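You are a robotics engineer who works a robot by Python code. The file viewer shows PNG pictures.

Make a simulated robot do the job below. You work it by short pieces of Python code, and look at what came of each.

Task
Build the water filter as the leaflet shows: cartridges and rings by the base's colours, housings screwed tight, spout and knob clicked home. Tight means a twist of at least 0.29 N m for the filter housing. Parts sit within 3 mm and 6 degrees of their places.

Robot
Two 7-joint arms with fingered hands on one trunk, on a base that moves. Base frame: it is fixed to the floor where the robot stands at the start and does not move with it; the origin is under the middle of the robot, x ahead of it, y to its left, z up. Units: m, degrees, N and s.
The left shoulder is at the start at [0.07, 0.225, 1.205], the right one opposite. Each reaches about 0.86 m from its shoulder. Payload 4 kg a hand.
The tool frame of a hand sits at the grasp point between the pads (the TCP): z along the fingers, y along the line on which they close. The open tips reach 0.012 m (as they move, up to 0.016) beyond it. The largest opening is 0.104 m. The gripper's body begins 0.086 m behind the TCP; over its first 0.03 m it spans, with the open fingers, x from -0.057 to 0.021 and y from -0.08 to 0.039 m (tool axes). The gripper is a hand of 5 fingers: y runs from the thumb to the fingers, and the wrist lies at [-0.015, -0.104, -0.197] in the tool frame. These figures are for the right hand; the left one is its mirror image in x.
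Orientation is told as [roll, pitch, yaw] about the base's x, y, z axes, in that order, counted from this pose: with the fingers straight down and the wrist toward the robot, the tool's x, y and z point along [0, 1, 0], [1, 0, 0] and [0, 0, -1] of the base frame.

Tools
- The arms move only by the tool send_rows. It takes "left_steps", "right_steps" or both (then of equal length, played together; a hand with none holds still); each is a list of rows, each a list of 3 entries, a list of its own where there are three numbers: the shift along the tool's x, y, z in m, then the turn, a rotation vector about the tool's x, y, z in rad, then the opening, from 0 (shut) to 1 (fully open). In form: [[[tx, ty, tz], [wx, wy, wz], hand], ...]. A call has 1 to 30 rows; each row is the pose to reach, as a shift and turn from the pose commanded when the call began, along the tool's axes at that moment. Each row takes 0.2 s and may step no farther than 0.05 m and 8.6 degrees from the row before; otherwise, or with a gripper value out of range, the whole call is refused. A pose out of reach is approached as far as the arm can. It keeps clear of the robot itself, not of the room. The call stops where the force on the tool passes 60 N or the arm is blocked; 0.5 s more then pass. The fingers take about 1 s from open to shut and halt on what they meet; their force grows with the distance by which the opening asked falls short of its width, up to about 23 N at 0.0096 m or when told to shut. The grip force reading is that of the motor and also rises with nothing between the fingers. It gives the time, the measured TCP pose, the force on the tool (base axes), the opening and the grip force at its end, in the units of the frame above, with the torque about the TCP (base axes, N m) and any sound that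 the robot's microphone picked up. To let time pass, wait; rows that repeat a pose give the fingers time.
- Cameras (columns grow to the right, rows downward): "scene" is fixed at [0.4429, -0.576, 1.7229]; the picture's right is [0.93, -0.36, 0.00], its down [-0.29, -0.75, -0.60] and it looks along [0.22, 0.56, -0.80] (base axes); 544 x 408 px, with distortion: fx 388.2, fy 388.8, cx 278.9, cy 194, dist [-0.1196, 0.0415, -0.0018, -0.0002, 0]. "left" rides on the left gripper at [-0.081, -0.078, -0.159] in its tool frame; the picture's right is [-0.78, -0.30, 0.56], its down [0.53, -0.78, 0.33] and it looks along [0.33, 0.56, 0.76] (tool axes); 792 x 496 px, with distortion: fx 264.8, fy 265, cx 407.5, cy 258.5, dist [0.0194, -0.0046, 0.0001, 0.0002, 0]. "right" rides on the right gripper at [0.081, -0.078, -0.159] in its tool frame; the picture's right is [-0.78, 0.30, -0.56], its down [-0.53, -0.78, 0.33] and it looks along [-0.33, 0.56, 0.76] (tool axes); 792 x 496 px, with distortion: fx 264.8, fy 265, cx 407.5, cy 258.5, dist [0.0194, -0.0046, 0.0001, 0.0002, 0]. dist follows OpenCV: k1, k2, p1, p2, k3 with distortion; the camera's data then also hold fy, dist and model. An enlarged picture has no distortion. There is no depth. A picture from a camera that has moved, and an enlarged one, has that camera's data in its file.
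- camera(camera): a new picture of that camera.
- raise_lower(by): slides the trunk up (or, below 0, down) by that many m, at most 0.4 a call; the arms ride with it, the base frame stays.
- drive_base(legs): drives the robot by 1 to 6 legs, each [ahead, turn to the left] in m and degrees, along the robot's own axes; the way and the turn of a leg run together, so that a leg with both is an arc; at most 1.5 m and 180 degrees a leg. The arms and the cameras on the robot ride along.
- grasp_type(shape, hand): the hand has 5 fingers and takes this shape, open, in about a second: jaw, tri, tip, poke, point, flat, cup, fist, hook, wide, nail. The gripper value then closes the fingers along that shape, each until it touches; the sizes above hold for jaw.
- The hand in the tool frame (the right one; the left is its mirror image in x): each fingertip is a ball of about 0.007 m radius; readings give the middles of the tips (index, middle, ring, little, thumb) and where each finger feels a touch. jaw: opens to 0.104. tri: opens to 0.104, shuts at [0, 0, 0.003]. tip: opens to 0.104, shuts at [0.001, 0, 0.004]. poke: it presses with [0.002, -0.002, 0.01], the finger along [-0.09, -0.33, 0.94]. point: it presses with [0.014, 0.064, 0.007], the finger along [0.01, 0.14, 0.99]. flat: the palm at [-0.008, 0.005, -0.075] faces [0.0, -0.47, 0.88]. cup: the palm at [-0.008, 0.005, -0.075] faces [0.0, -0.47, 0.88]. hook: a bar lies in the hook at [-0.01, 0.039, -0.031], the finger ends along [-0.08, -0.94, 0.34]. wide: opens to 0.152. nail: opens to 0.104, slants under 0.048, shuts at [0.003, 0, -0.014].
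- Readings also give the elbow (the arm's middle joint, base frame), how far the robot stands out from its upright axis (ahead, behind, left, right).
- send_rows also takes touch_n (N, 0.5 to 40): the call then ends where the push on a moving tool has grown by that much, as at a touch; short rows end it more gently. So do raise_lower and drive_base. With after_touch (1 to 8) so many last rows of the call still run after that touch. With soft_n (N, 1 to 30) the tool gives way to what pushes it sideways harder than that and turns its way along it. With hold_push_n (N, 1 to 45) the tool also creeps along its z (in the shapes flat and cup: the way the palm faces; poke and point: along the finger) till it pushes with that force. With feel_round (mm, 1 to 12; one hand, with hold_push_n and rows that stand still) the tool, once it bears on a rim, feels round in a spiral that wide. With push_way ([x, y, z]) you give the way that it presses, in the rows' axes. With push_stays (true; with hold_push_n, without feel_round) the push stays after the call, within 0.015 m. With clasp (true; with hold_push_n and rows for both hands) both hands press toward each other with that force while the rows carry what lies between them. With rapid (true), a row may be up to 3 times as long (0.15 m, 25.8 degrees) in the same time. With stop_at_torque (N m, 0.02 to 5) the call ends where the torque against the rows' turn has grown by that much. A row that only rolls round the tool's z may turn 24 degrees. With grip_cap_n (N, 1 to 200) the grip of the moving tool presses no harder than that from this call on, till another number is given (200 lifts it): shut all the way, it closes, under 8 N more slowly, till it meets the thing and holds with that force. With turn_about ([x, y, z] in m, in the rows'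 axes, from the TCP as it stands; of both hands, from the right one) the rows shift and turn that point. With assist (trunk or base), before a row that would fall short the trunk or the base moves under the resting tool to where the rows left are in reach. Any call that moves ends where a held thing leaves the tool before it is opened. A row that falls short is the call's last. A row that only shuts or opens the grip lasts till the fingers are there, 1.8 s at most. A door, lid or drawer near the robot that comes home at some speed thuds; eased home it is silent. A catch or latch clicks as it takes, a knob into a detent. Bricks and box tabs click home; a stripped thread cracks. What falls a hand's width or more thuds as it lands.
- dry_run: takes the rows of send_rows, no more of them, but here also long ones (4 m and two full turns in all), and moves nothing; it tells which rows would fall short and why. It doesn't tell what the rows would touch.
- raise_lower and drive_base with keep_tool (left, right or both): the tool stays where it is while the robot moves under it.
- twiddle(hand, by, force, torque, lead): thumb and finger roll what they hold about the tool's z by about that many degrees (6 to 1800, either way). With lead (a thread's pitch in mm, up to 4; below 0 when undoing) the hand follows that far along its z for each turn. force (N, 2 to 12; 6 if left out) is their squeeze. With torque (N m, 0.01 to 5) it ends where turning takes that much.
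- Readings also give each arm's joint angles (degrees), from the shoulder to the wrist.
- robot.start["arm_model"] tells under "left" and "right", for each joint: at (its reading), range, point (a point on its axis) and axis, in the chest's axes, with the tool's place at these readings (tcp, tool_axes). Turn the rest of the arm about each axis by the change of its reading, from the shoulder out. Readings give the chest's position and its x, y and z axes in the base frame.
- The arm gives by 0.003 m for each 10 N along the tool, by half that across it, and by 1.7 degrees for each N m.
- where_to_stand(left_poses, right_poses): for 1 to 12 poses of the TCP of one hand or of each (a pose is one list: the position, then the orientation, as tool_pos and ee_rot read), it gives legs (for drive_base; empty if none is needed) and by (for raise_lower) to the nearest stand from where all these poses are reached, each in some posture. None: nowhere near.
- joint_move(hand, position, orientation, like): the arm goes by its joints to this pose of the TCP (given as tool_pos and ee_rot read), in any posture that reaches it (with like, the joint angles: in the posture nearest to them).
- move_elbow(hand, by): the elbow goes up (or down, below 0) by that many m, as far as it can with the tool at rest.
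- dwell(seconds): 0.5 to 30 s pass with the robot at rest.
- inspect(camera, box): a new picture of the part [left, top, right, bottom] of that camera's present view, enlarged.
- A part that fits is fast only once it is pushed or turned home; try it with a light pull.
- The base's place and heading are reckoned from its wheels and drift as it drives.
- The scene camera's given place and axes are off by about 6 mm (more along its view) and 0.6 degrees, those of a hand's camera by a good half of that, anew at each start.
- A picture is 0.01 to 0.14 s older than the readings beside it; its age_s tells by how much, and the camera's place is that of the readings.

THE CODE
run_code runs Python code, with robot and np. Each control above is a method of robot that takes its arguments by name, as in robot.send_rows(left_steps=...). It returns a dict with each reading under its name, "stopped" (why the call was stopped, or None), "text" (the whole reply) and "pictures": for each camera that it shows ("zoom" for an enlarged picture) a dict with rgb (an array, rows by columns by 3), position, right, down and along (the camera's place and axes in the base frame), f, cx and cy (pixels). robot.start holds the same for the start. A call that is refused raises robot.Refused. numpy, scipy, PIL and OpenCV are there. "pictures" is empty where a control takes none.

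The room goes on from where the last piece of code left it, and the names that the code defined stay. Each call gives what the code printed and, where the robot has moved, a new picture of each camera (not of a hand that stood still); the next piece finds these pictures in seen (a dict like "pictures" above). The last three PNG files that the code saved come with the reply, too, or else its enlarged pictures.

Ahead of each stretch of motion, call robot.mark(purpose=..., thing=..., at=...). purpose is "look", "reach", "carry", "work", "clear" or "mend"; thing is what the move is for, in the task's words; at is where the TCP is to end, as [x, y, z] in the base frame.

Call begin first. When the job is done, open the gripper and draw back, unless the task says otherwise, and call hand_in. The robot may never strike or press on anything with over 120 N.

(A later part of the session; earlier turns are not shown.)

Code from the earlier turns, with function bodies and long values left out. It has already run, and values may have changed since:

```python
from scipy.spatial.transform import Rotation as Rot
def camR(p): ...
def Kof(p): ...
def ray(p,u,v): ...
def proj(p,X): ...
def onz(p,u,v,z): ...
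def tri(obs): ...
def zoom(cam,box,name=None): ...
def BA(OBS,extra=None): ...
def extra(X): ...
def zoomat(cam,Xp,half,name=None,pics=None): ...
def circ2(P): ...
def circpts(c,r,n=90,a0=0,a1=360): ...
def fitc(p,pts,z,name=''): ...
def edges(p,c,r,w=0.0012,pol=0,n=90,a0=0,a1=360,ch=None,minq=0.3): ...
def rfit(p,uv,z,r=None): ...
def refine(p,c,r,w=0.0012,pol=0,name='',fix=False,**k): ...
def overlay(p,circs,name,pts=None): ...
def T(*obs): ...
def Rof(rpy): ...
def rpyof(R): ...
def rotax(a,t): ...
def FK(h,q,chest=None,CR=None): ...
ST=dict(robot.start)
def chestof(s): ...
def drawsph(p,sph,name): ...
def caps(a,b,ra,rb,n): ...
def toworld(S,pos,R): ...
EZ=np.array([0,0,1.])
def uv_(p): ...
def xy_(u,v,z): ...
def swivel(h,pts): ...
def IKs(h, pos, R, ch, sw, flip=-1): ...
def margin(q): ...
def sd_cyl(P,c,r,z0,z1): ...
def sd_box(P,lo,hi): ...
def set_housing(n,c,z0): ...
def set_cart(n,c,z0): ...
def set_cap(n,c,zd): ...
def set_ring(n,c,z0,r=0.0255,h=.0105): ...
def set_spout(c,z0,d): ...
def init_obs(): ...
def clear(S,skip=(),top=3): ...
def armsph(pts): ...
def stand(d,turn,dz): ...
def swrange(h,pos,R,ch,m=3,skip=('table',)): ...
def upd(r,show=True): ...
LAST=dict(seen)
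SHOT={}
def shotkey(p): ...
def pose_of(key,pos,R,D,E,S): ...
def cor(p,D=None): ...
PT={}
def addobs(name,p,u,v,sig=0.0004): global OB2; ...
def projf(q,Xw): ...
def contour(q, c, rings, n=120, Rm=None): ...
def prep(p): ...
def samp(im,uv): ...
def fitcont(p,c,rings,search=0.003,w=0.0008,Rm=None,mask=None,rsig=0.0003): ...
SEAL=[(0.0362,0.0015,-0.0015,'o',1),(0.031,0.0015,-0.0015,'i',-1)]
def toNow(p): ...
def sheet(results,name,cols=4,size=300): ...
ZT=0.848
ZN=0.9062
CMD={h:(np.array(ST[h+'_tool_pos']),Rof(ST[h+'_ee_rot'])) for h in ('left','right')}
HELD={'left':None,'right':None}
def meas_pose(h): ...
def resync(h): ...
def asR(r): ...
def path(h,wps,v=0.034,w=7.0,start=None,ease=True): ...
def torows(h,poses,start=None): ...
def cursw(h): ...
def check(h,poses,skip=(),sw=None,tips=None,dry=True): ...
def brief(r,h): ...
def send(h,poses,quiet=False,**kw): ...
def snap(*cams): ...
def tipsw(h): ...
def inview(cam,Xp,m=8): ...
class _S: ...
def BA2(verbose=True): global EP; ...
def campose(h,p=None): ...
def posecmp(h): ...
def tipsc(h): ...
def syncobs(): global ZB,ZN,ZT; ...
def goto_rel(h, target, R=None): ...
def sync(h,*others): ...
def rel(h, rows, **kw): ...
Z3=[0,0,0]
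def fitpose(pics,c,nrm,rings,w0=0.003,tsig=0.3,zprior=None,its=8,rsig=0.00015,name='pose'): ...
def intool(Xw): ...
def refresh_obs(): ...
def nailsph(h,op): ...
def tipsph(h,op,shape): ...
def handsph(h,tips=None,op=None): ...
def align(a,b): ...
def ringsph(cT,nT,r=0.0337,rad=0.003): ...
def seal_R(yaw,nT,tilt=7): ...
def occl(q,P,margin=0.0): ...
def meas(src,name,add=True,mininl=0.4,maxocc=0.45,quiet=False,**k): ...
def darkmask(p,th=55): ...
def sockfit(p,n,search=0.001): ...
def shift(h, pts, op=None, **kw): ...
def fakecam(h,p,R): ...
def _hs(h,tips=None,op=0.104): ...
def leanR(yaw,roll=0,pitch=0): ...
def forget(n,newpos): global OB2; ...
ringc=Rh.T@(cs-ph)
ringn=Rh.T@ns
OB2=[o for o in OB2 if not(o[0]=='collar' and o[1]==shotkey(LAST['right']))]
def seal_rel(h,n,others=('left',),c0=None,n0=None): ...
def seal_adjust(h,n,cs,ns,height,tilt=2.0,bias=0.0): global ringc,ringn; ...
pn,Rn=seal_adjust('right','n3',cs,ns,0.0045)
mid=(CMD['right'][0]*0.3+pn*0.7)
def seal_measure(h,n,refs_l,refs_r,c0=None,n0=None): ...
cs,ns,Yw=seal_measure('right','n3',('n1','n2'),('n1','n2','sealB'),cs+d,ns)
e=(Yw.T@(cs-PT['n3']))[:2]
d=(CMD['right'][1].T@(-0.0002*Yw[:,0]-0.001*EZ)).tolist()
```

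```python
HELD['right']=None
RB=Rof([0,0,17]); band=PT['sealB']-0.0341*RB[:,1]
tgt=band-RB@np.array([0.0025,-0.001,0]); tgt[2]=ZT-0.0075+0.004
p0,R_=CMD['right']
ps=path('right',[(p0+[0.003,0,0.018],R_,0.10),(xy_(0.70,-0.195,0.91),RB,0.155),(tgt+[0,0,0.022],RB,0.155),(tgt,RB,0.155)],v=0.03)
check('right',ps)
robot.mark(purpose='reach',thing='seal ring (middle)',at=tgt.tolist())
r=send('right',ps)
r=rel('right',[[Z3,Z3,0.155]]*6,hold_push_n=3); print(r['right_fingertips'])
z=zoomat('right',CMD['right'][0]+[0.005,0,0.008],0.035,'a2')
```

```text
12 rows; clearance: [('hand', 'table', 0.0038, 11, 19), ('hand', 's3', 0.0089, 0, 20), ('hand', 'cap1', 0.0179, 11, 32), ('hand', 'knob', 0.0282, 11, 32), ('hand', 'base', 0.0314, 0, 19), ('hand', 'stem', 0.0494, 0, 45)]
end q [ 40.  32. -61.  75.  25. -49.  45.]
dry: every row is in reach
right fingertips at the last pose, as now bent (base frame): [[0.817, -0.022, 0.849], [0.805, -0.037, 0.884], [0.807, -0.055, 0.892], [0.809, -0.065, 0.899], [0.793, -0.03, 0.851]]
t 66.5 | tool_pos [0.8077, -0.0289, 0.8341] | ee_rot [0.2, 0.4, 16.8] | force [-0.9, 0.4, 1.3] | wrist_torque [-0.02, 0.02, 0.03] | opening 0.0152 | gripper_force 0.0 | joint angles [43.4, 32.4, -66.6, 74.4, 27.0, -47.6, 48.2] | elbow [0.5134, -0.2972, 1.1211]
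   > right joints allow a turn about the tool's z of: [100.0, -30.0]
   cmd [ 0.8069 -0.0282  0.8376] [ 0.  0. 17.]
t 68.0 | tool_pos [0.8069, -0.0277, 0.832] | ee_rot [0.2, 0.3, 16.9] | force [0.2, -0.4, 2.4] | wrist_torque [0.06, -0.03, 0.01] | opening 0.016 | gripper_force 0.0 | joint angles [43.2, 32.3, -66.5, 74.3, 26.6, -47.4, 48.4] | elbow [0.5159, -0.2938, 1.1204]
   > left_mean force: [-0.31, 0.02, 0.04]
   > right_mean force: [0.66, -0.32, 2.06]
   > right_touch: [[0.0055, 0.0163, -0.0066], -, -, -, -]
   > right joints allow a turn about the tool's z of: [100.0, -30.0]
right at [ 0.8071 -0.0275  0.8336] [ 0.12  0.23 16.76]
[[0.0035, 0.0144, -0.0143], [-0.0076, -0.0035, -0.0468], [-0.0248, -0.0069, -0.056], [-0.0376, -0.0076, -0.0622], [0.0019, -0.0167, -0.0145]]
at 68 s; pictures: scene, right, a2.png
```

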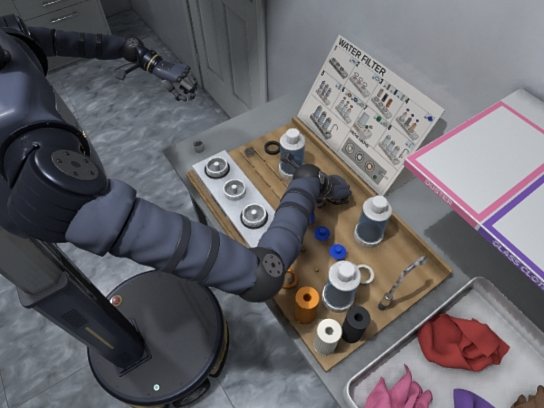

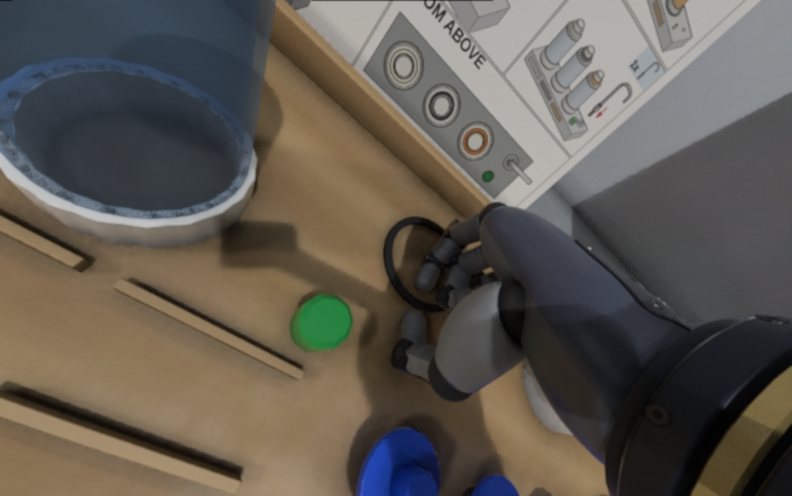

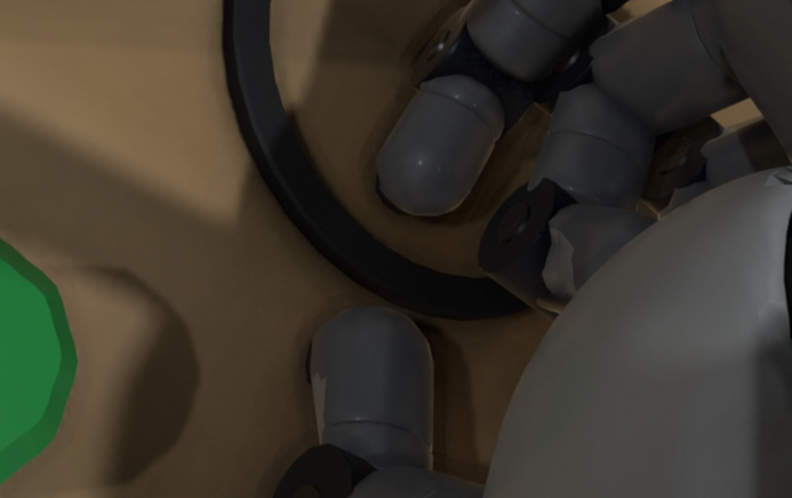

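```python
lf1=zoom('right',[350,0,560,215],'a2'); lf2=zoom('right',[500,0,700,160],'a3')
RS=[meas('right',n) for n in ('sealB','knob')]
r=rel('right',[[Z3,Z3,0.0]]*3,hold_push_n=3,grip_cap_n=5); print(r['right_fingertips'])
robot.mark(purpose='carry',thing='seal ring onto the second socket',at=[0.533,0.06,0.897])
r=rel('right',[[[0,0,-0.008*i],Z3,0.0] for i in range(1,5)]); print(r['right_fingertips'])
ph,Rh=campose('right')
z=zoomat('right',ph+Rh@np.array([0,0.03,-0.006]),0.05)
t=np.radians(4); c0=ph+Rh@np.array([0.004,0.032,-0.006]); n0=np.cos(t)*EZ+np.sin(t)*Rh[:,1]
cs,ns,out=fitpose([z],c0,n0,SEAL,w0=0.004); print(Rh.T@(cs-ph),Rh.T@ns); sheet(out,'a1',1,500)
```

```text
sealB right d(mm) [ 2.   -0.56] dr [0.22 0.19] inl 0.57 
knob right d(mm) [ 3.1  -0.94] dr [-0.43] inl 0.46 
t 69.9 | tool_pos [0.8067, -0.0282, 0.8322] | ee_rot [0.2, 0.3, 16.9] | force [0.3, -0.1, 3.2] | wrist_torque [0.02, 0.0, -0.02] | opening 0.0008 | gripper_force 4.8 | joint angles [43.2, 32.3, -66.4, 74.2, 26.8, -47.5, 48.2] | elbow [0.5159, -0.2938, 1.1204]
   > left_mean force: [-0.13, 0.29, -0.11]
   > right_mean force: [0.26, -0.46, 3.4]
   > right_touch: [[0.0029, 0.0027, -0.0076], -, -, -, [0.0015, -0.0046, -0.0093]]
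   > right joints allow a turn about the tool's z of: [100.0, -30.0]
right at [ 0.807  -0.028   0.8338] [ 0.11  0.27 16.79]
[[0.0049, 0.0053, -0.0136], [-0.0081, -0.0026, -0.0545], [-0.0249, -0.0072, -0.062], [-0.0356, -0.0077, -0.0681], [0.0032, -0.01, -0.0152]]
t 71.2 | tool_pos [0.807, -0.0294, 0.8639] | ee_rot [0.2, 0.4, 16.8] | force [0.5, 0.7, 0.0] | wrist_torque [0.02, 0.03, 0.0] | opening 0.0004 | gripper_force 5.3 | joint angles [44.6, 34.4, -65.4, 79.4, 28.4, -51.8, 47.8] | elbow [0.5179, -0.3049, 1.1267]
   > right_touch: [[0.0016, 0.0006, -0.009], -, -, -, [0.0014, -0.0047, -0.009]]
   > right joints allow a turn about the tool's z of: [110.0, -90.0]
right at [ 0.8071 -0.0272  0.8624] [ 0.07  0.38 16.74]
[[0.0049, 0.0053, -0.0136], [-0.0083, -0.0036, -0.0555], [-0.0246, -0.0047, -0.0646], [-0.037, -0.0053, -0.0694], [0.0023, -0.009, -0.0147]]
pose c [ 0.8347 -0.0137  0.868 ] n [0.1177 0.0803 0.9898] tilt 8.2 inl [np.float64(0.63)] dr [[-0.04, 0.04]]
[ 0.0049  0.0303 -0.0058] [ 0.0443  0.1293 -0.9906]
at 71 s; pictures: scene, right, a2.png, a3.png, a1.png
```

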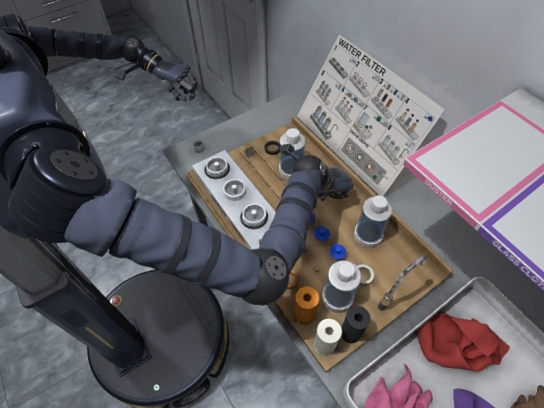

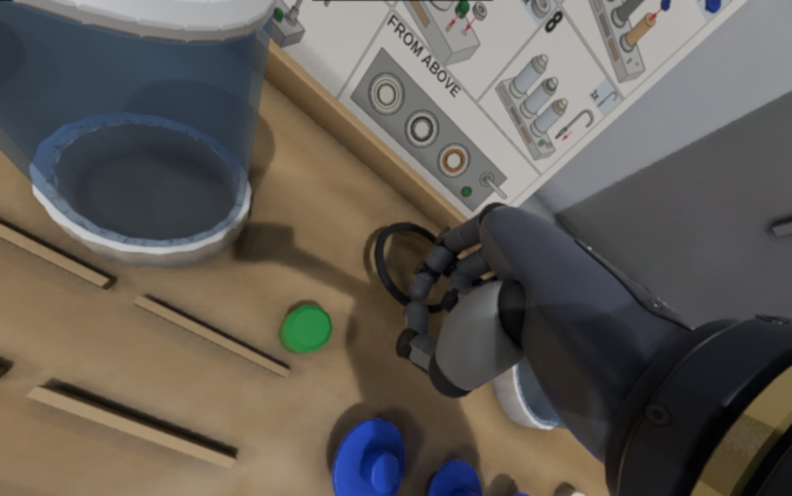

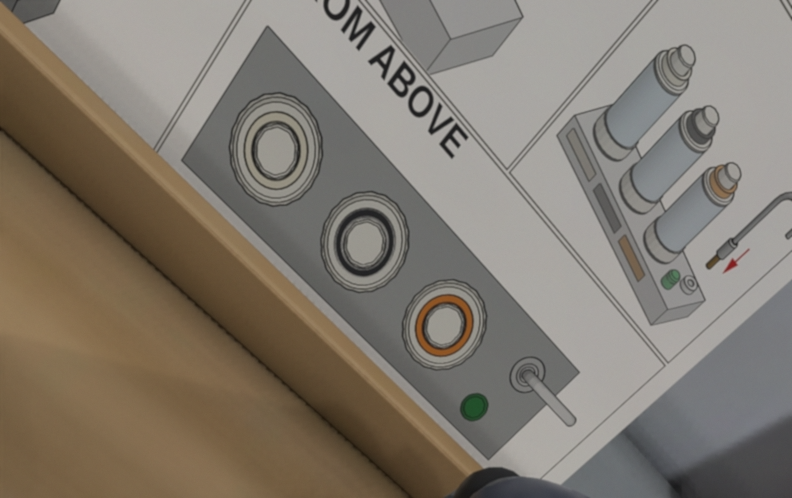

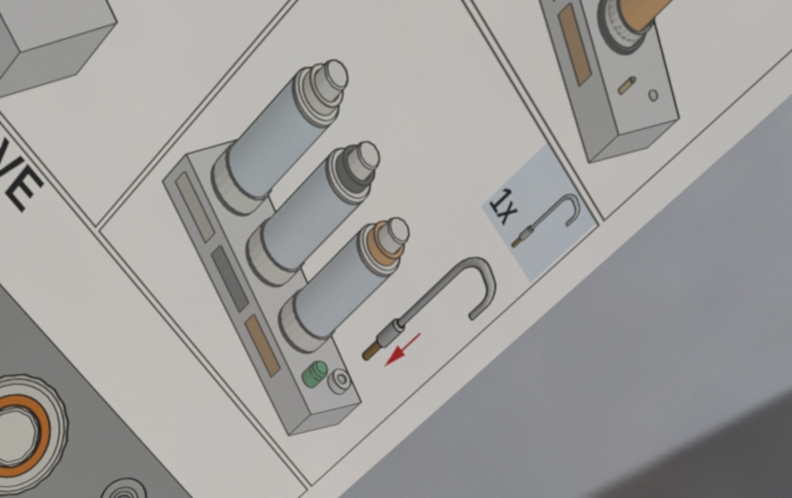

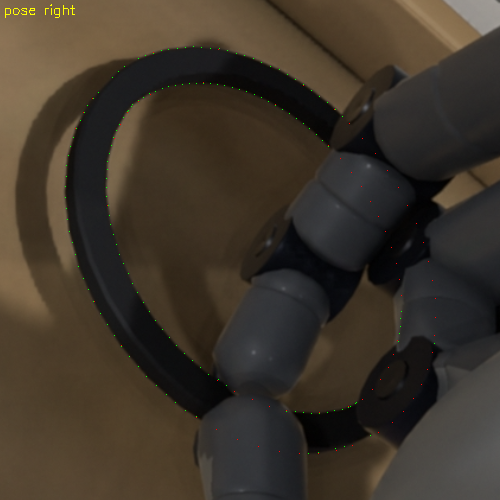

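```python
OB2=[o for o in OB2 if not(o[0]=='knob' and o[1][0]=='right' and o[1]==shotkey(RS[1][1]['p']))]
ringc=Rh.T@(cs-ph); ringn=Rh.T@ns+[0.06,0,0]; ringn/=np.linalg.norm(ringn); HELD['right']=ringsph(ringc,ringn)
R2=seal_R(17,ringn,3.5); print(rpyof(R2))
hov=PT['n2']+[0,0,0.0135]-R2@ringc
ps=path('right',[(xy_(0.73,-0.195,0.915),17),(xy_(0.57,-0.10,0.935),R2),(hov,R2)],v=0.028); check('right',ps)
r=send('right',ps); sync('right')
cs,ns,Yw=seal_measure('right','n2',('n1',),('n1','collar','bring'))
```

```text
[ 5.9741 -3.8945 16.4322]
14 rows; clearance: [('held', 's2', 0.0089, 13, 18), ('hand', 's2', 0.0129, 13, 21), ('held', 'table', 0.0237, 0, 21), ('held', 'base', 0.0285, 13, 18), ('hand', 'base', 0.0321, 13, 29), ('hand', 'table', 0.0338, 0, 19)]
end q [ 45.  35. -97. 126.   0. -83.  97.]
dry: every row is in reach
right fingertips at the last pose, as now bent (base frame): [[0.54, 0.058, 0.922], [0.534, 0.038, 0.961], [0.537, 0.02, 0.967], [0.539, 0.008, 0.971], [0.527, 0.051, 0.921]]
t 74.4 | tool_pos [0.5358, 0.0531, 0.9072] | ee_rot [5.8, -4.0, 16.6] | force [0.0, -0.3, 0.5] | wrist_torque [-0.03, 0.03, -0.01] | opening 0.0 | gripper_force 4.8 | joint angles [24.3, 34.5, -74.2, 126.5, -5.8, -82.6, 77.8] | elbow [0.4368, -0.3255, 1.0672]
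   > right_touch: [[0.0009, -0.0007, -0.0079], -, -, -, [0.0016, -0.0043, -0.0078]]
   > right joints allow a turn about the tool's z of: [70.0, -80.0]
   cmd [0.5368 0.0558 0.9052] [ 5.97 -3.89 16.43]
right at [0.5344 0.0532 0.9062] [ 5.78 -4.03 16.58]
n1 left d(mm) [ 0.33 -0.75] dr [-0.24 -0.21] inl 0.65 
n1 right d(mm) [-0.26 -1.15] dr [ 0.18 -0.11] inl 0.72 
collar right d(mm) [-0.37 -1.32] dr [0.5] inl 0.78 
bring right d(mm) [-2.01 -1.95] dr [-0.27  0.05] inl 0.41 
pose c [0.5572 0.0648 0.9186] n [ 0.1829 -0.1161  0.9763] tilt 12.5 inl [np.float64(0.23)] dr [[-0.02, 0.03]]
own   rel (tool x,y,z) mm [ -1.63  -7.88 -18.66] [-0.1634  0.1422 -0.9763]
pose c [0.557  0.0648 0.9189] n [ 0.1843 -0.1142  0.9762] tilt 12.5 inl [np.float64(0.23), np.float64(0.07)] dr [[-0.01, 0.02], [-0.0, 0.01]]
joint rel (tool x,y,z) mm [ -1.58  -8.06 -18.9 ] [-0.1621  0.1441 -0.9762]
at 74 s; pictures: scene, right, a1.png, a2.png
```

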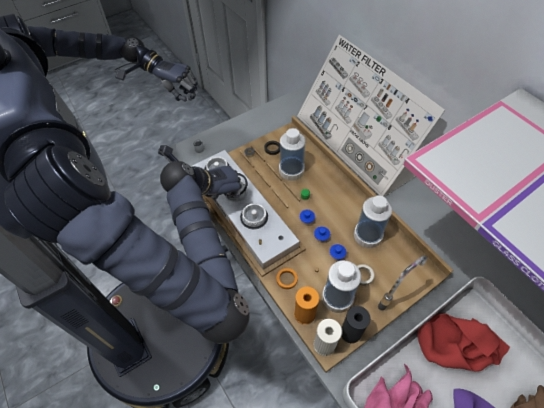

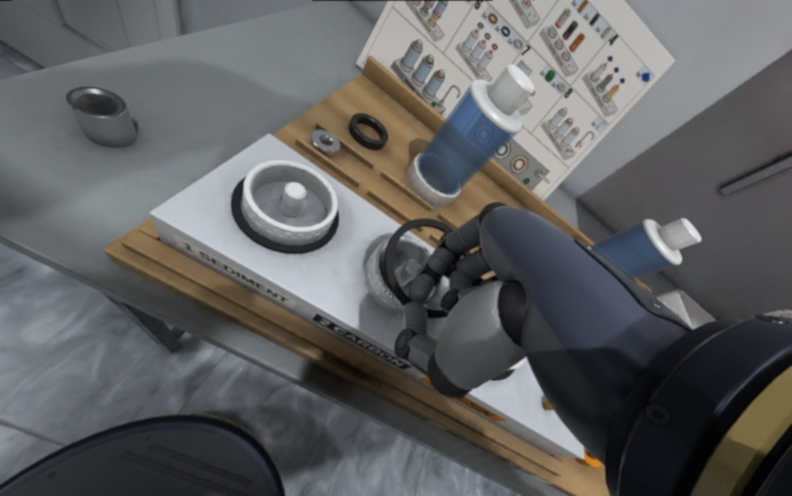

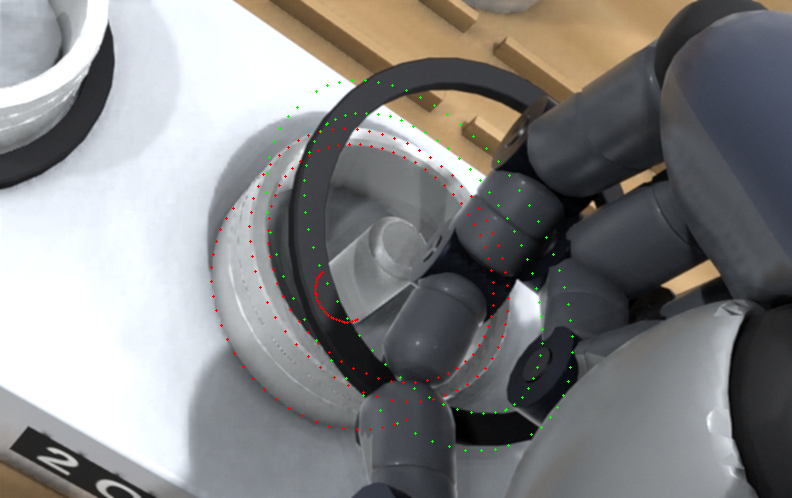

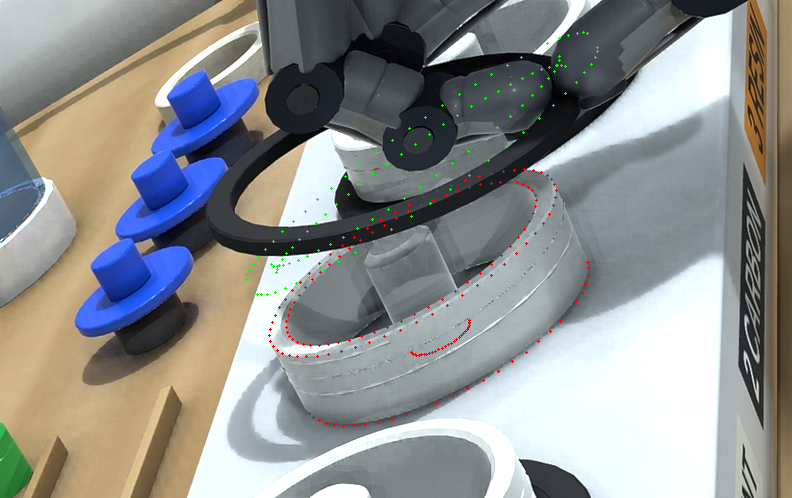

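```python
import io,contextlib
def seal_multi(h,pics):
    ph,Rh=campose(h); g=ph+Rh@np.array([0.003 if h=='right' else -0.003,-0.002,-0.009]); best=None
    for ty in (-0.25,-0.12,0,0.12):
        for tx in (-0.15,0,0.15):
            n=Rh@np.array([tx,ty,-1.]); n/=np.linalg.norm(n); y=Rh[:,1]-n*(Rh[:,1]@n); y/=np.linalg.norm(y)
            with contextlib.redirect_stdout(io.StringIO()):
                try: c_,n_,out=fitpose(pics,g+0.034*y,n,SEAL,w0=0.004,its=6)
                except Exception as e: continue
            s=sum(o[1]['inl'] for o in out)
            if best is None or s>best[0]: best=(s,c_,n_)
    print('best',best); return best[1:]
pics=[zoomat('right',PT['n2']+[0,0,0.012],0.055),zoomat('left',PT['n2']+[0,0,0.012],0.04)]
c0,n0=seal_multi('right',pics)
cs,ns,Yw=seal_rel('right','n2',c0=c0,n0=n0)
ph,Rh=campose('right'); print('in tool',Rh.T@(cs-ph),Rh.T@ns,ST['right_fingertips'])
```

```text
best (np.float64(0.9833333333333334), array([0.563 , 0.0601, 0.9226]), array([-0.2082, -0.0615,  0.9761]))
pose c [0.563  0.0601 0.9226] n [-0.2112 -0.062   0.9755] tilt 12.7 inl [np.float64(0.57)] dr [[-0.06, 0.07]]
own   rel (tool x,y,z) mm [ -7.82  -3.61 -22.67] [ 0.0009 -0.2201 -0.9755]
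pose c [0.563  0.0601 0.9226] n [-0.2087 -0.0611  0.9761] tilt 12.6 inl [np.float64(0.57), np.float64(0.4)] dr [[-0.04, 0.1], [0.06, -0.16]]
joint rel (tool x,y,z) mm [ -7.83  -3.62 -22.67] [ 0.0009 -0.2174 -0.9761]
in tool [-0.0001  0.0304 -0.0144] [ 0.1006 -0.1483 -0.9838] [[0.0048, 0.0052, -0.0148], [-0.0078, -0.0024, -0.0576], [-0.0246, -0.0047, -0.0646], [-0.037, -0.0053, -0.0694], [0.0038, -0.0095, -0.0144]]
at 74 s; pictures: a1.png, a2.png
```

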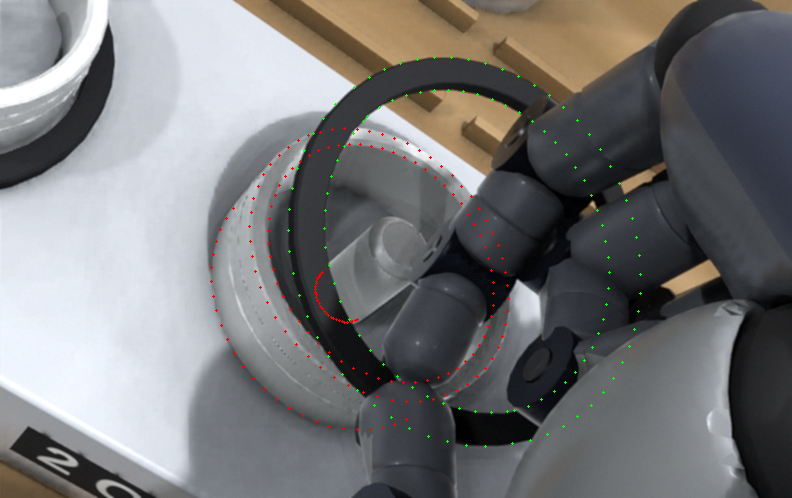

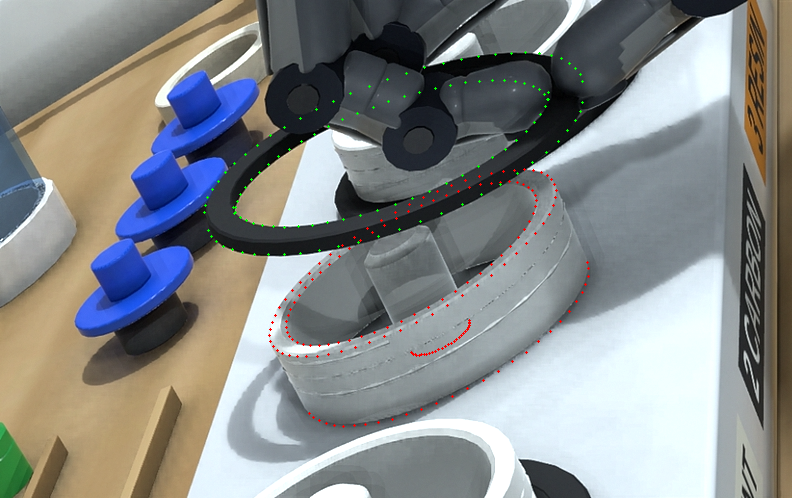

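```python
pn,Rn=seal_adjust('right','n2',cs,ns,0.0085,tilt=2.5)
HELD['right']=ringsph(ringc,ringn)
ps=path('right',[(pn+[0,0,0.003],Rn),(pn,Rn)],v=0.012,w=5); check('right',ps,dry=False)
r=send('right',ps); sync('right')
cs,ns,Yw=seal_measure('right','n2',('n1',),('n1','collar'))
```

```text
move [-1.7742  7.6556 -6.045 ] turn [-4.2439 14.4474 -0.0024]
5 rows; clearance: [('hand', 's2', 0.0016, 4, 21), ('held', 's2', 0.0042, 4, 18), ('held', 'base', 0.0235, 4, 18), ('hand', 'base', 0.0259, 4, 19), ('held', 's3', 0.0326, 0, 12), ('hand', 's3', 0.039, 4, 46)]
end q [ 28.  30. -69. 121.  15. -88.  72.]
t 75.7 | tool_pos [0.535, 0.0613, 0.9012] | ee_rot [6.1, 11.1, 16.7] | force [0.0, -0.1, 0.0] | wrist_torque [-0.04, 0.01, 0.03] | opening 0.0 | gripper_force 4.9 | joint angles [28.7, 30.4, -68.1, 121.0, 15.7, -87.3, 72.1] | elbow [0.4578, -0.2986, 1.0703]
   > right_touch: [[0.0016, -0.0009, -0.0074], -, -, -, [0.0009, -0.0052, -0.0079]]
   > right joints allow a turn about the tool's z of: [40.0, -240.0]
   cmd [0.5327 0.0609 0.9001] [ 5.84 11.03 16.58]
right at [0.5333 0.0611 0.9013] [ 6.04 11.09 16.66]
n1 left d(mm) [ 0.35 -0.6 ] dr [-0.32 -0.19] inl 0.63 
n1 right d(mm) [-0.39 -0.81] dr [ 0.26 -0.05] inl 0.93 
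collar right d(mm) [-0.57 -0.77] dr [0.52] inl 0.82 
pose c [0.5649 0.0688 0.9093] n [0.0329 0.0329 0.9989] tilt 2.7 inl [np.float64(0.58)] dr [[-0.09, 0.1]]
own   rel (tool x,y,z) mm [ 0.02  0.74 -9.35] [ 0.0221  0.041  -0.9989]
pose c [0.565  0.0687 0.9091] n [0.0344 0.03   0.999 ] tilt 2.6 inl [np.float64(0.58), np.float64(0.5)] dr [[-0.07, 0.12], [0.04, -0.09]]
joint rel (tool x,y,z) mm [-0.02  0.76 -9.15] [ 0.0188  0.0415 -0.999 ]
at 76 s; pictures: scene, right, a1.png, a2.png
```

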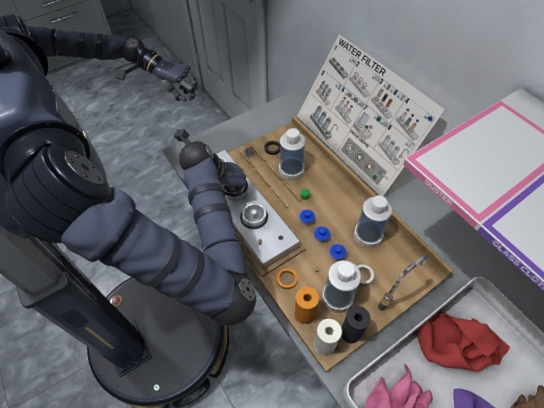

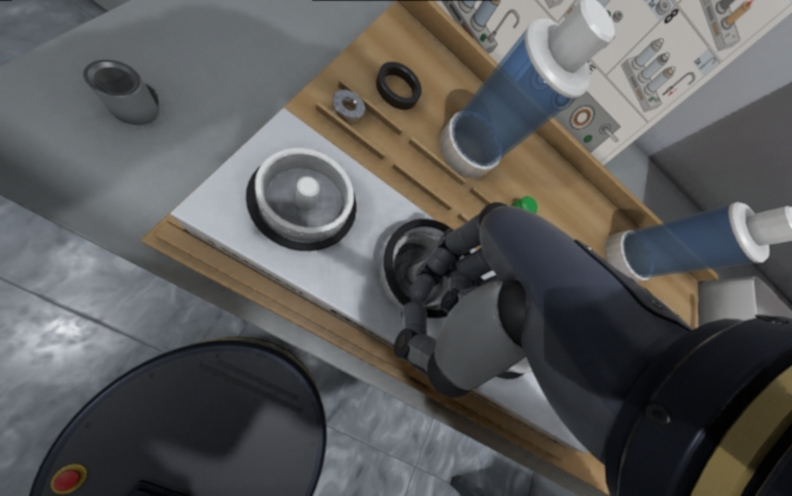

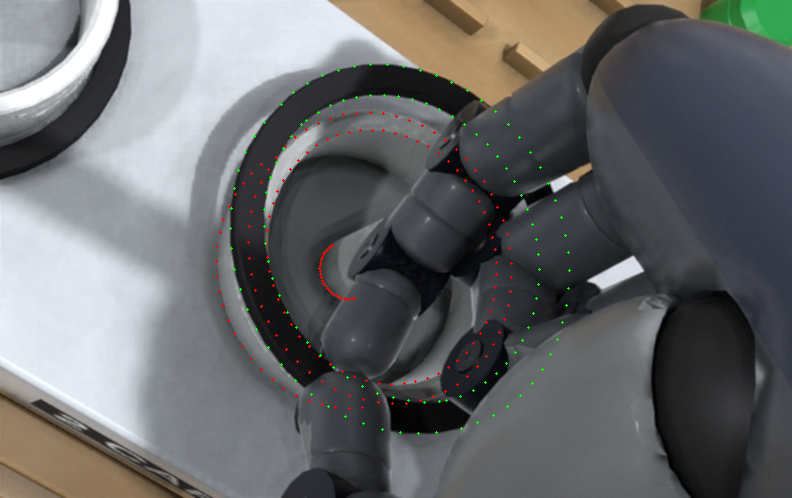

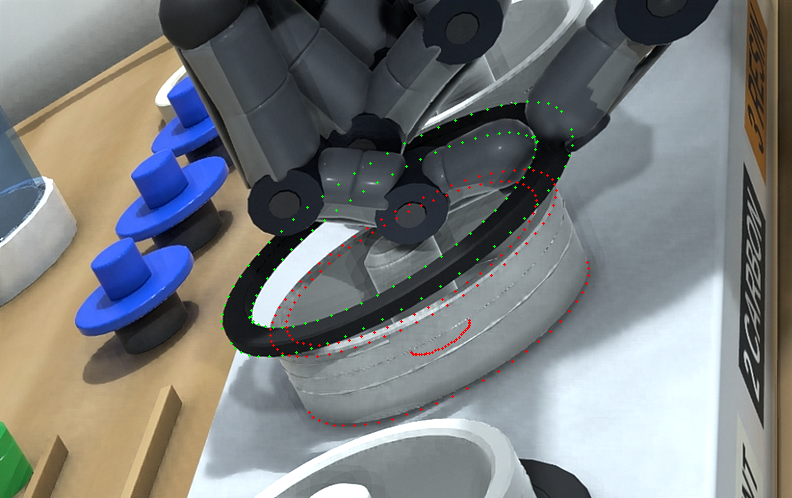

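```python
d=-0.0009*Yw[:,1]-0.002*EZ
r=shift('right',[d])
cs,ns,Yw=seal_measure('right','n2',('n1',),('n1','collar'),cs+d,ns)
e=(Yw.T@(cs-PT['n2']))[:2]
if np.linalg.norm(e)<0.00065 and ns[2]>0.997:
    r=rel('right',[[Z3,Z3,0.09]]); snap('left')
    z=zoomat('right',PT['n2']-[0,0,0.005],0.05,'a1'); z_=zoomat('left',PT['n2']-[0,0,0.005],0.04,'a2')
```

```text
t 76.2 | tool_pos [0.5345, 0.0603, 0.8998] | ee_rot [6.2, 11.0, 16.6] | force [0.1, -0.2, 1.3] | wrist_torque [0.03, -0.04, -0.03] | opening 0.0 | gripper_force 5.7 | joint angles [28.4, 30.6, -68.2, 121.0, 15.4, -86.9, 72.1] | elbow [0.4579, -0.299, 1.0676]
   > right_touch: [[0.0009, -0.0007, -0.0083], -, -, -, [0.001, -0.0045, -0.0083]]
   > right joints allow a turn about the tool's z of: [40.0, -240.0]
right at [0.5337 0.0615 0.9001] [ 6.12 10.96 16.7 ]
n1 left d(mm) [ 0.44 -0.86] dr [-0.3  -0.18] inl 0.62 
n1 right d(mm) [0.62 0.46] dr [0.34 0.02] inl 0.93 
collar right d(mm) [0.79 0.75] dr [0.57] inl 0.81 
pose c [0.5646 0.0684 0.9081] n [0.013  0.0275 0.9995] tilt 1.7 inl [np.float64(0.58)] dr [[-0.09, 0.11]]
own   rel (tool x,y,z) mm [-0.3   0.32 -8.09] [ 0.0226  0.0204 -0.9995]
pose c [0.5644 0.0684 0.9084] n [0.0164 0.0257 0.9995] tilt 1.7 inl [np.float64(0.59), np.float64(0.48)] dr [[-0.11, 0.1], [0.03, -0.08]]
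joint rel (tool x,y,z) mm [-0.22  0.14 -8.35] [ 0.0199  0.0231 -0.9995]
t 77.5 | tool_pos [0.5346, 0.0601, 0.9012] | ee_rot [6.2, 10.8, 16.5] | force [-1.6, -0.6, 3.1] | wrist_torque [0.01, -0.11, 0.0] | opening 0.0078 | gripper_force 0.0 | joint angles [28.5, 30.6, -68.1, 121.1, 15.3, -86.9, 72.1] | elbow [0.4579, -0.299, 1.0676]
   > left_mean force: [0.14, 0.12, -0.01]
   > right_mean force: [-1.2, 0.04, 1.97]
   > right_touch: [[0.0013, 0.0268, -0.0113], -, -, -, -]
   > right joints allow a turn about the tool's z of: [40.0, -240.0]
right at [0.5326 0.0607 0.8999] [ 6.07 10.88 16.66]
at 77 s; pictures: scene, right, a1.png, a2.png
```

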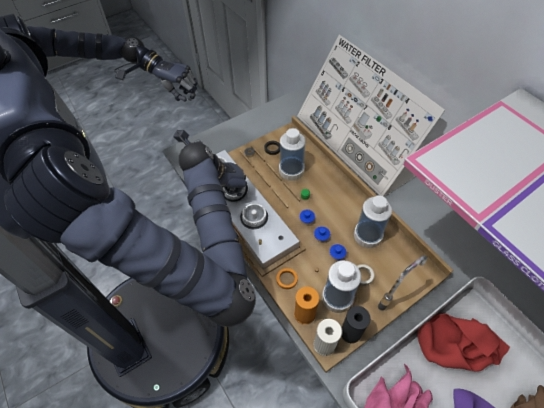

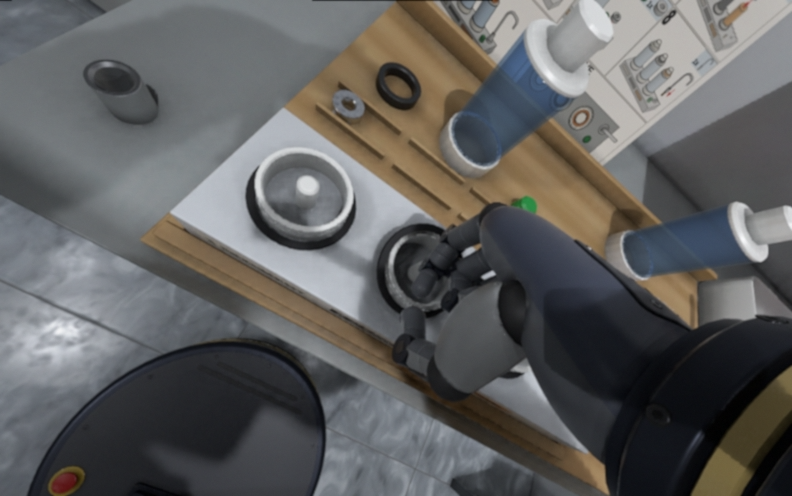

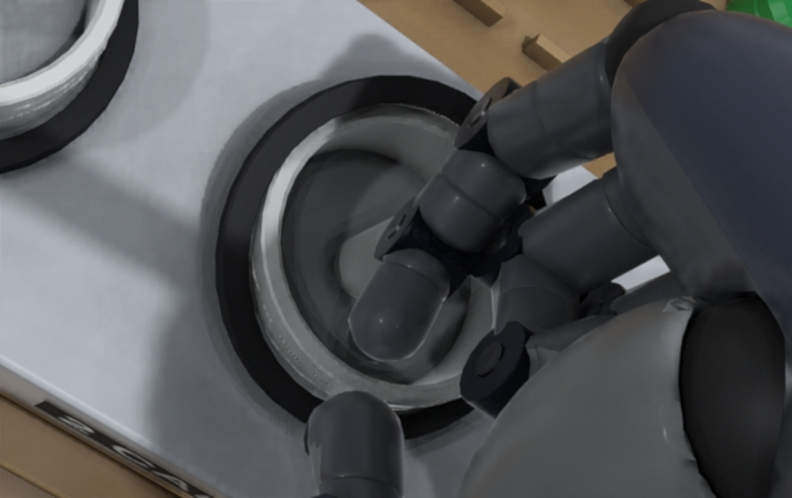

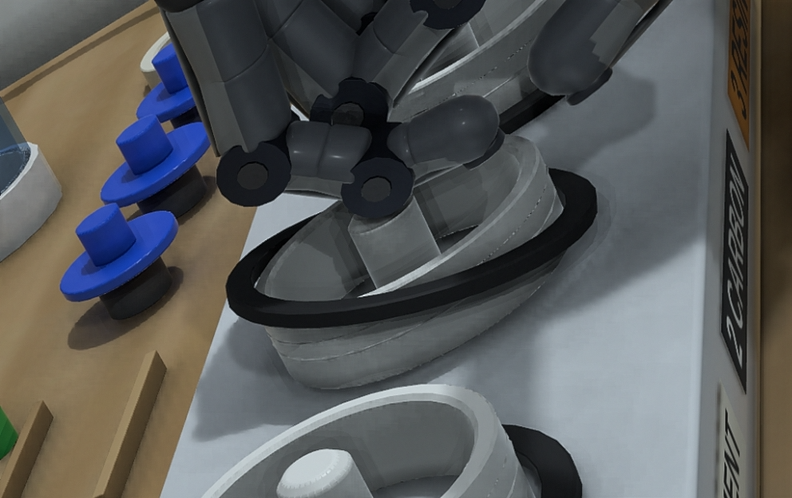

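```python
for m in ('n1',): meas('left',m,search=0.002)
for m in ('n1','collar'): meas('right',m,search=0.002)
BA2(False)
best=None
for ty in (-0.3,-0.2):
  for tx in (-0.15,0,0.15):
    n=Yw@np.array([tx,ty,-1.]); n/=np.linalg.norm(n)
    with contextlib.redirect_stdout(io.StringIO()): c_,n_,out=fitpose([z,z_],PT['n2']-[0,0,0.006],n,SEAL,w0=0.004)
    s=sum(o[1]['inl'] for o in out)
    if best is None or s>best[0]: best=(s,c_,n_,out)
s,cs,ns,out=best; print(s,Yw.T@(cs-PT['n2'])*1000,Yw.T@ns,np.degrees(np.arccos(ns[2])))
sheet(out,'a3',2,600)
snap('scene'); zs=zoomat('scene',PT['n2'],0.04,'a1'); zl_=zoomat('left',PT['n2']+0.03*Yw[:,1],0.02,'a2')
```

```text
n1 left d(mm) [ 0.32 -0.59] dr [-0.3  -0.21] inl 0.63 
n1 right d(mm) [-1.26 -0.86] dr [ 0.05 -0.24] inl 0.92 
collar right d(mm) [-2.18 -1.39] dr [0.4] inl 0.81 
1.0041666666666667 [-0.4765 -0.7437  5.211 ] [-0.1128 -0.2653 -0.9575] 16.755480447058343
at 77 s; pictures: a3.png, a1.png, a2.png
```

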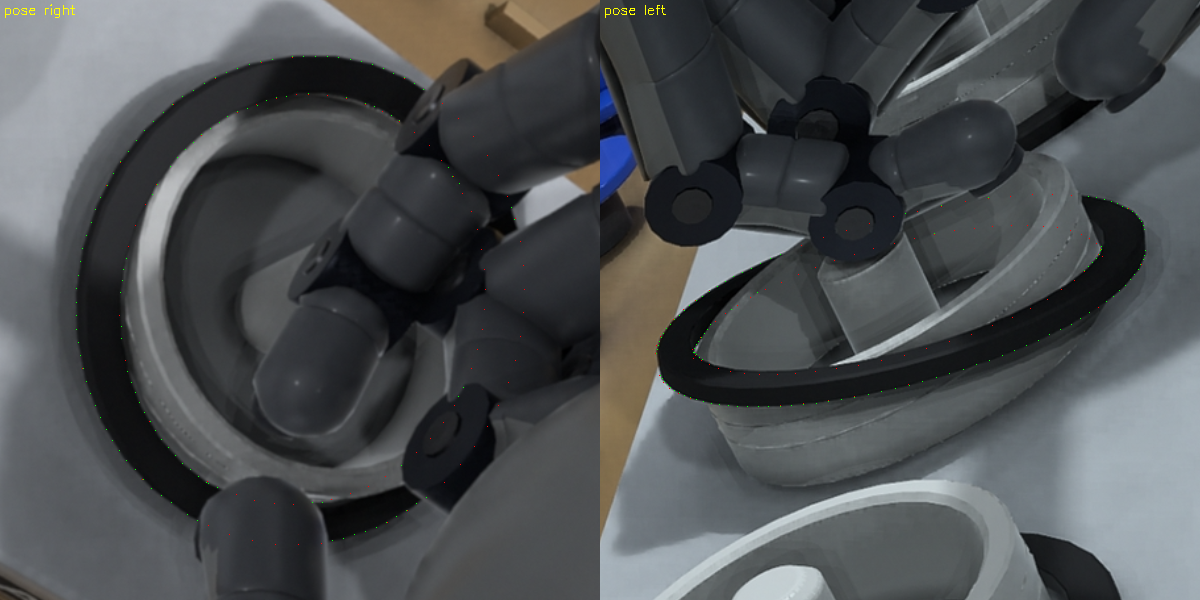

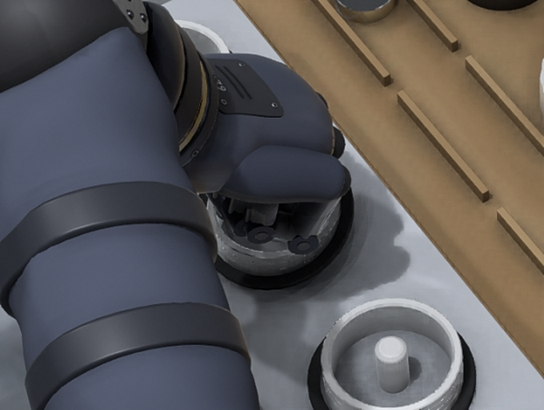

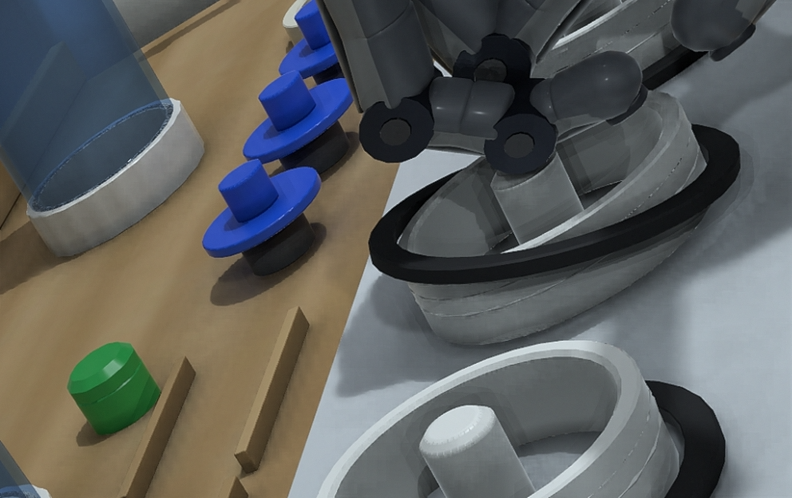

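```python
HELD['right']=None
dh=-ns.copy(); dh[2]=0; dh/=np.linalg.norm(dh); print(np.degrees(np.arctan2(dh[1],dh[0])))
Rn=Rof([0,0,22]); tipT=np.array([0.001,0.058,0.003])
def ballpose(rad,hgt): return PT['n2']+rad*dh+[0,0,hgt+0.007]-Rn@tipT
p0,R_=CMD['right']
ps=path('right',[(p0+[0,0,0.014],R_,0.12),(ballpose(0.032,0.022),Rn,0.8),(ballpose(0.032,0.014),Rn,1.0)],v=0.014,w=4)
check('right',ps); print([(round(p[2],4),round(o,2)) for p,R,o in ps])
robot.mark(purpose='mend',thing='seal ring caught on the second socket',at=ballpose(0.036,0.001).tolist())
r=send('right',ps,grip_cap_n=200); sync('right','left'); print(r['right_fingertips'])
meas('left','n1',search=0.002); BA2(False)
tw=tipsc('right'); print('ball rel',(tw[0]-PT['n2'])@dh,(tw[0]-PT['n2'])@np.cross(EZ,dh),tw[0][2]-ZN)
z_=zoomat('left',PT['n2']+0.015*dh+[0,0,0.005],0.04); drawsph(z_,np.c_[tw[:1],[0.007]],'a2')
```

```text
39.74108926638818
8 rows; clearance: [('hand', 's2', 0.0034, 0, 21), ('hand', 'base', 0.0278, 0, 19), ('hand', 's3', 0.0412, 0, 46), ('hand', 's1', 0.051, 7, 25), ('arm', 'orange', 0.123, 5, 6), ('arm', 'white', 0.1513, 3, 6)]
end q [ 31.  30. -75. 126.   3. -90.  70.]
dry: every row is in reach
right fingertips at the last pose, as now bent (base frame): [[0.544, 0.073, 0.938], [0.537, 0.058, 0.98], [0.542, 0.041, 0.987], [0.545, 0.03, 0.992], [0.524, 0.064, 0.938]]
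[(np.float64(0.9059), 0.1), (np.float64(0.9179), 0.16), (np.float64(0.9237), 0.29), (np.float64(0.9274), 0.42), (np.float64(0.9303), 0.57), (np.float64(0.932), 0.78), (np.float64(0.9274), 0.94), (np.float64(0.924), 1.0)]
t 79.6 | tool_pos [0.5374, 0.0659, 0.9236] | ee_rot [0.2, 0.2, 21.7] | force [-0.2, -1.2, 0.7] | wrist_torque [0.01, 0.01, -0.01] | opening 0.0944 | gripper_force 0.0 | joint angles [30.6, 29.8, -74.9, 125.5, 2.9, -90.0, 70.4] | elbow [0.4649, -0.2927, 1.0669]
   > right joints allow a turn about the tool's z of: [60.0, -260.0]
   cmd [0.5353 0.0663 0.924 ] [ 0.  0. 22.]
right at [0.5361 0.0669 0.9221] [ 0.09  0.17 21.72]
[[0.0004, 0.0525, 0.0036], [-0.0092, -0.0041, -0.0467], [-0.0252, -0.0079, -0.0557], [-0.0353, -0.0089, -0.0618], [0.0012, -0.0576, 0.0023]]
n1 left d(mm) [ 0.31 -0.5 ] dr [-0.14 -0.26] inl 0.64 
ball rel 0.027588397661115687 0.0007767102904911186 0.018577382966499356
at 80 s; pictures: scene, right, a2.png
```

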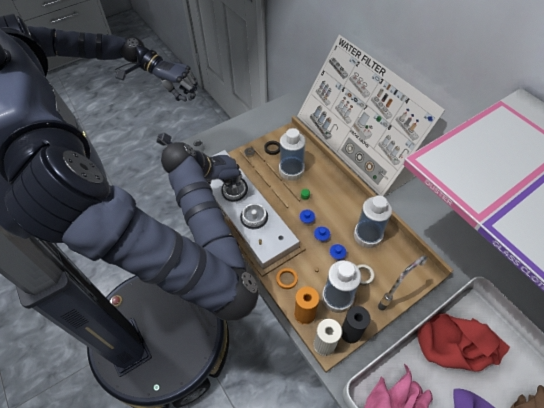

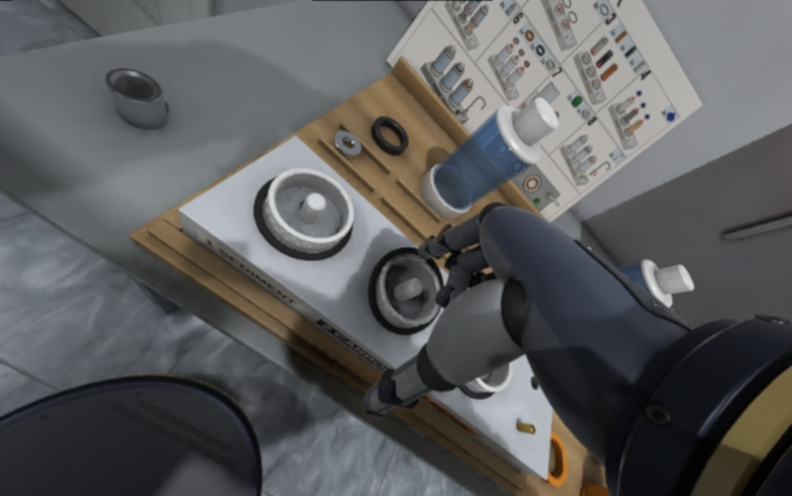

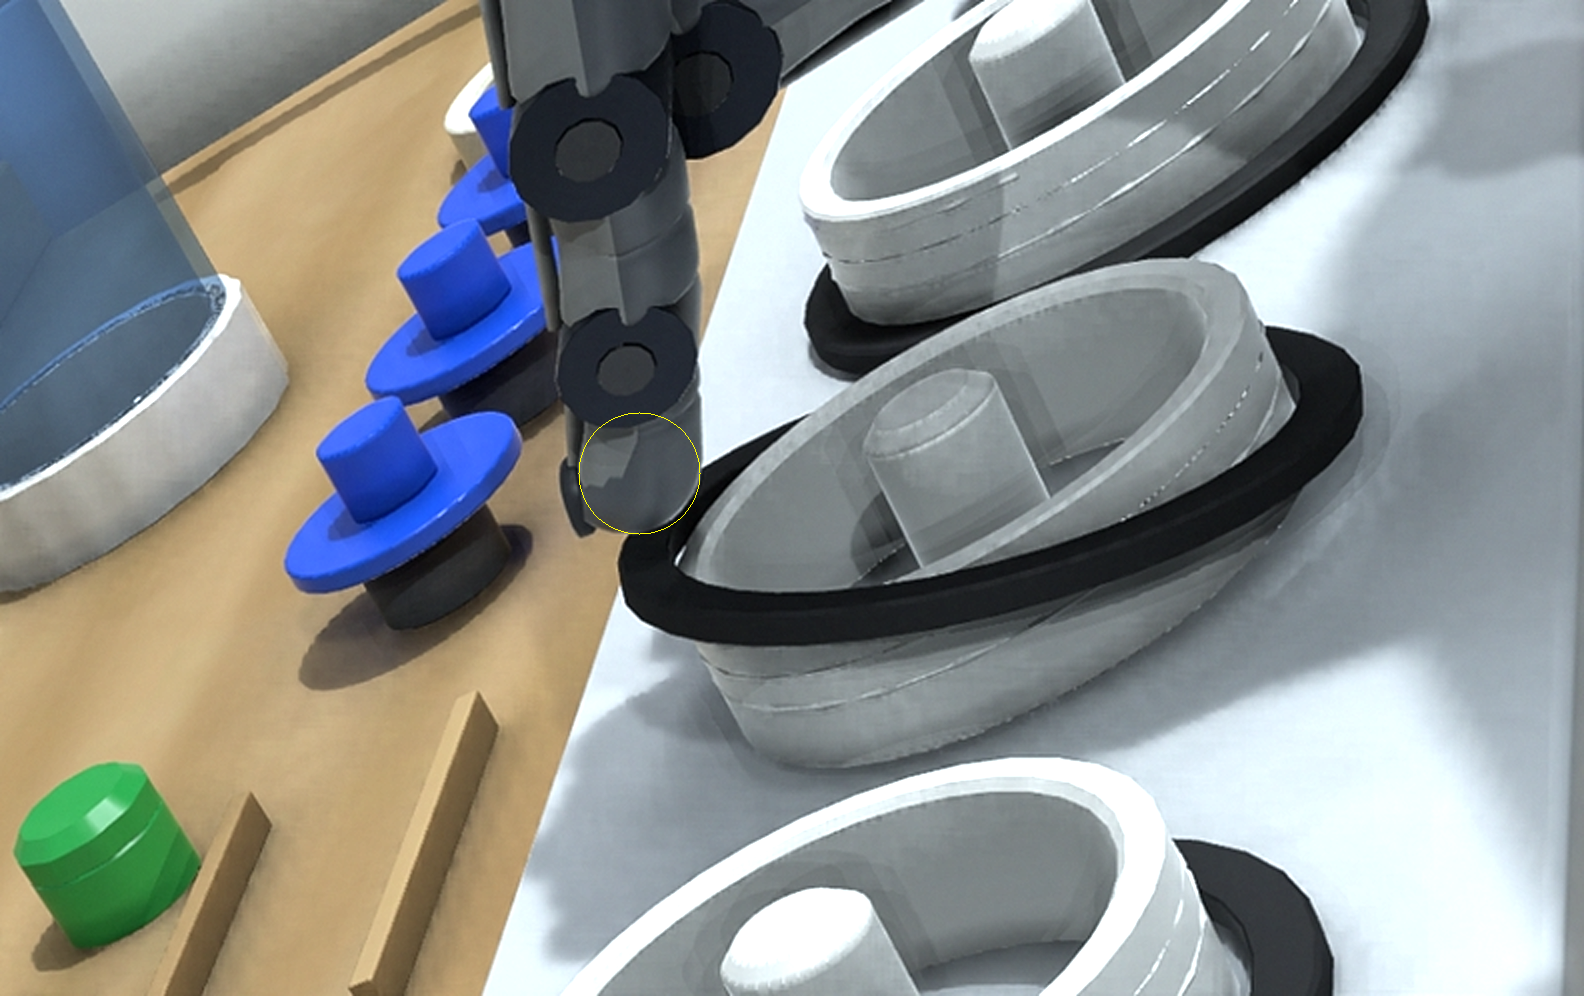

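```python
r=upd(robot.camera(camera='right'),False); LAST['right']=r['pictures']['right']; LAST['right']['cam']='right'; print(ST['right_fingertips'][0],ST['t'])
sync('right'); ph,Rh=campose('right'); pm,_=meas_pose('right'); ph=(ph+pm)/2
ball=ph+Rh@np.array([0.001,0.0578,0.0033])
def dball(rad,hgt): return PT['n2']+rad*dh+[0,0,hgt+0.007]-ball
pts=[dball(0.0325,0.0065),dball(0.034,0.0035),dball(0.0365,0.001)]; print(np.array(pts)*1000)
r=shift('right',pts,touch_n=5); snap('left')
z=zoomat('right',PT['n2']-[0,0,0.005],0.05,'a1'); z_=zoomat('left',PT['n2']-[0,0,0.005],0.04,'a2')
```

```text
[0.0004, 0.0525, 0.0036] 79.6
right at [0.5363 0.0669 0.922 ] [ 0.09  0.18 21.7 ]
[[ -1.1532   0.5039  -5.7957]
 [  0.0002   1.4628  -8.7957]
 [  1.9225   3.0611 -11.2957]]
STOPPED: stopped in row 3 (right hand): the force on the tool changed by as much as was asked; the commanded pose now lies on the row's line, as far along as the tool got
t 81.4 | tool_pos [0.5384, 0.0688, 0.9129] | ee_rot [0.2, 0.2, 21.7] | force [-0.6, -0.4, 0.8] | wrist_torque [-0.01, -0.01, 0.0] | opening 0.0965 | gripper_force 0.0 | joint angles [30.0, 29.4, -75.2, 123.8, 2.0, -88.6, 70.5] | elbow [0.4622, -0.2936, 1.0711]
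   > right joints allow a turn about the tool's z of: [60.0, -260.0]
   > stopped in row 3 (right hand): the force on the tool changed by as much as was asked; the commanded pose now lies on the row's line, as far along as the tool got
right at [0.5376 0.0702 0.9122] [ 0.15  0.15 21.69]
at 82 s; pictures: scene, right, a1.png, a2.png
```

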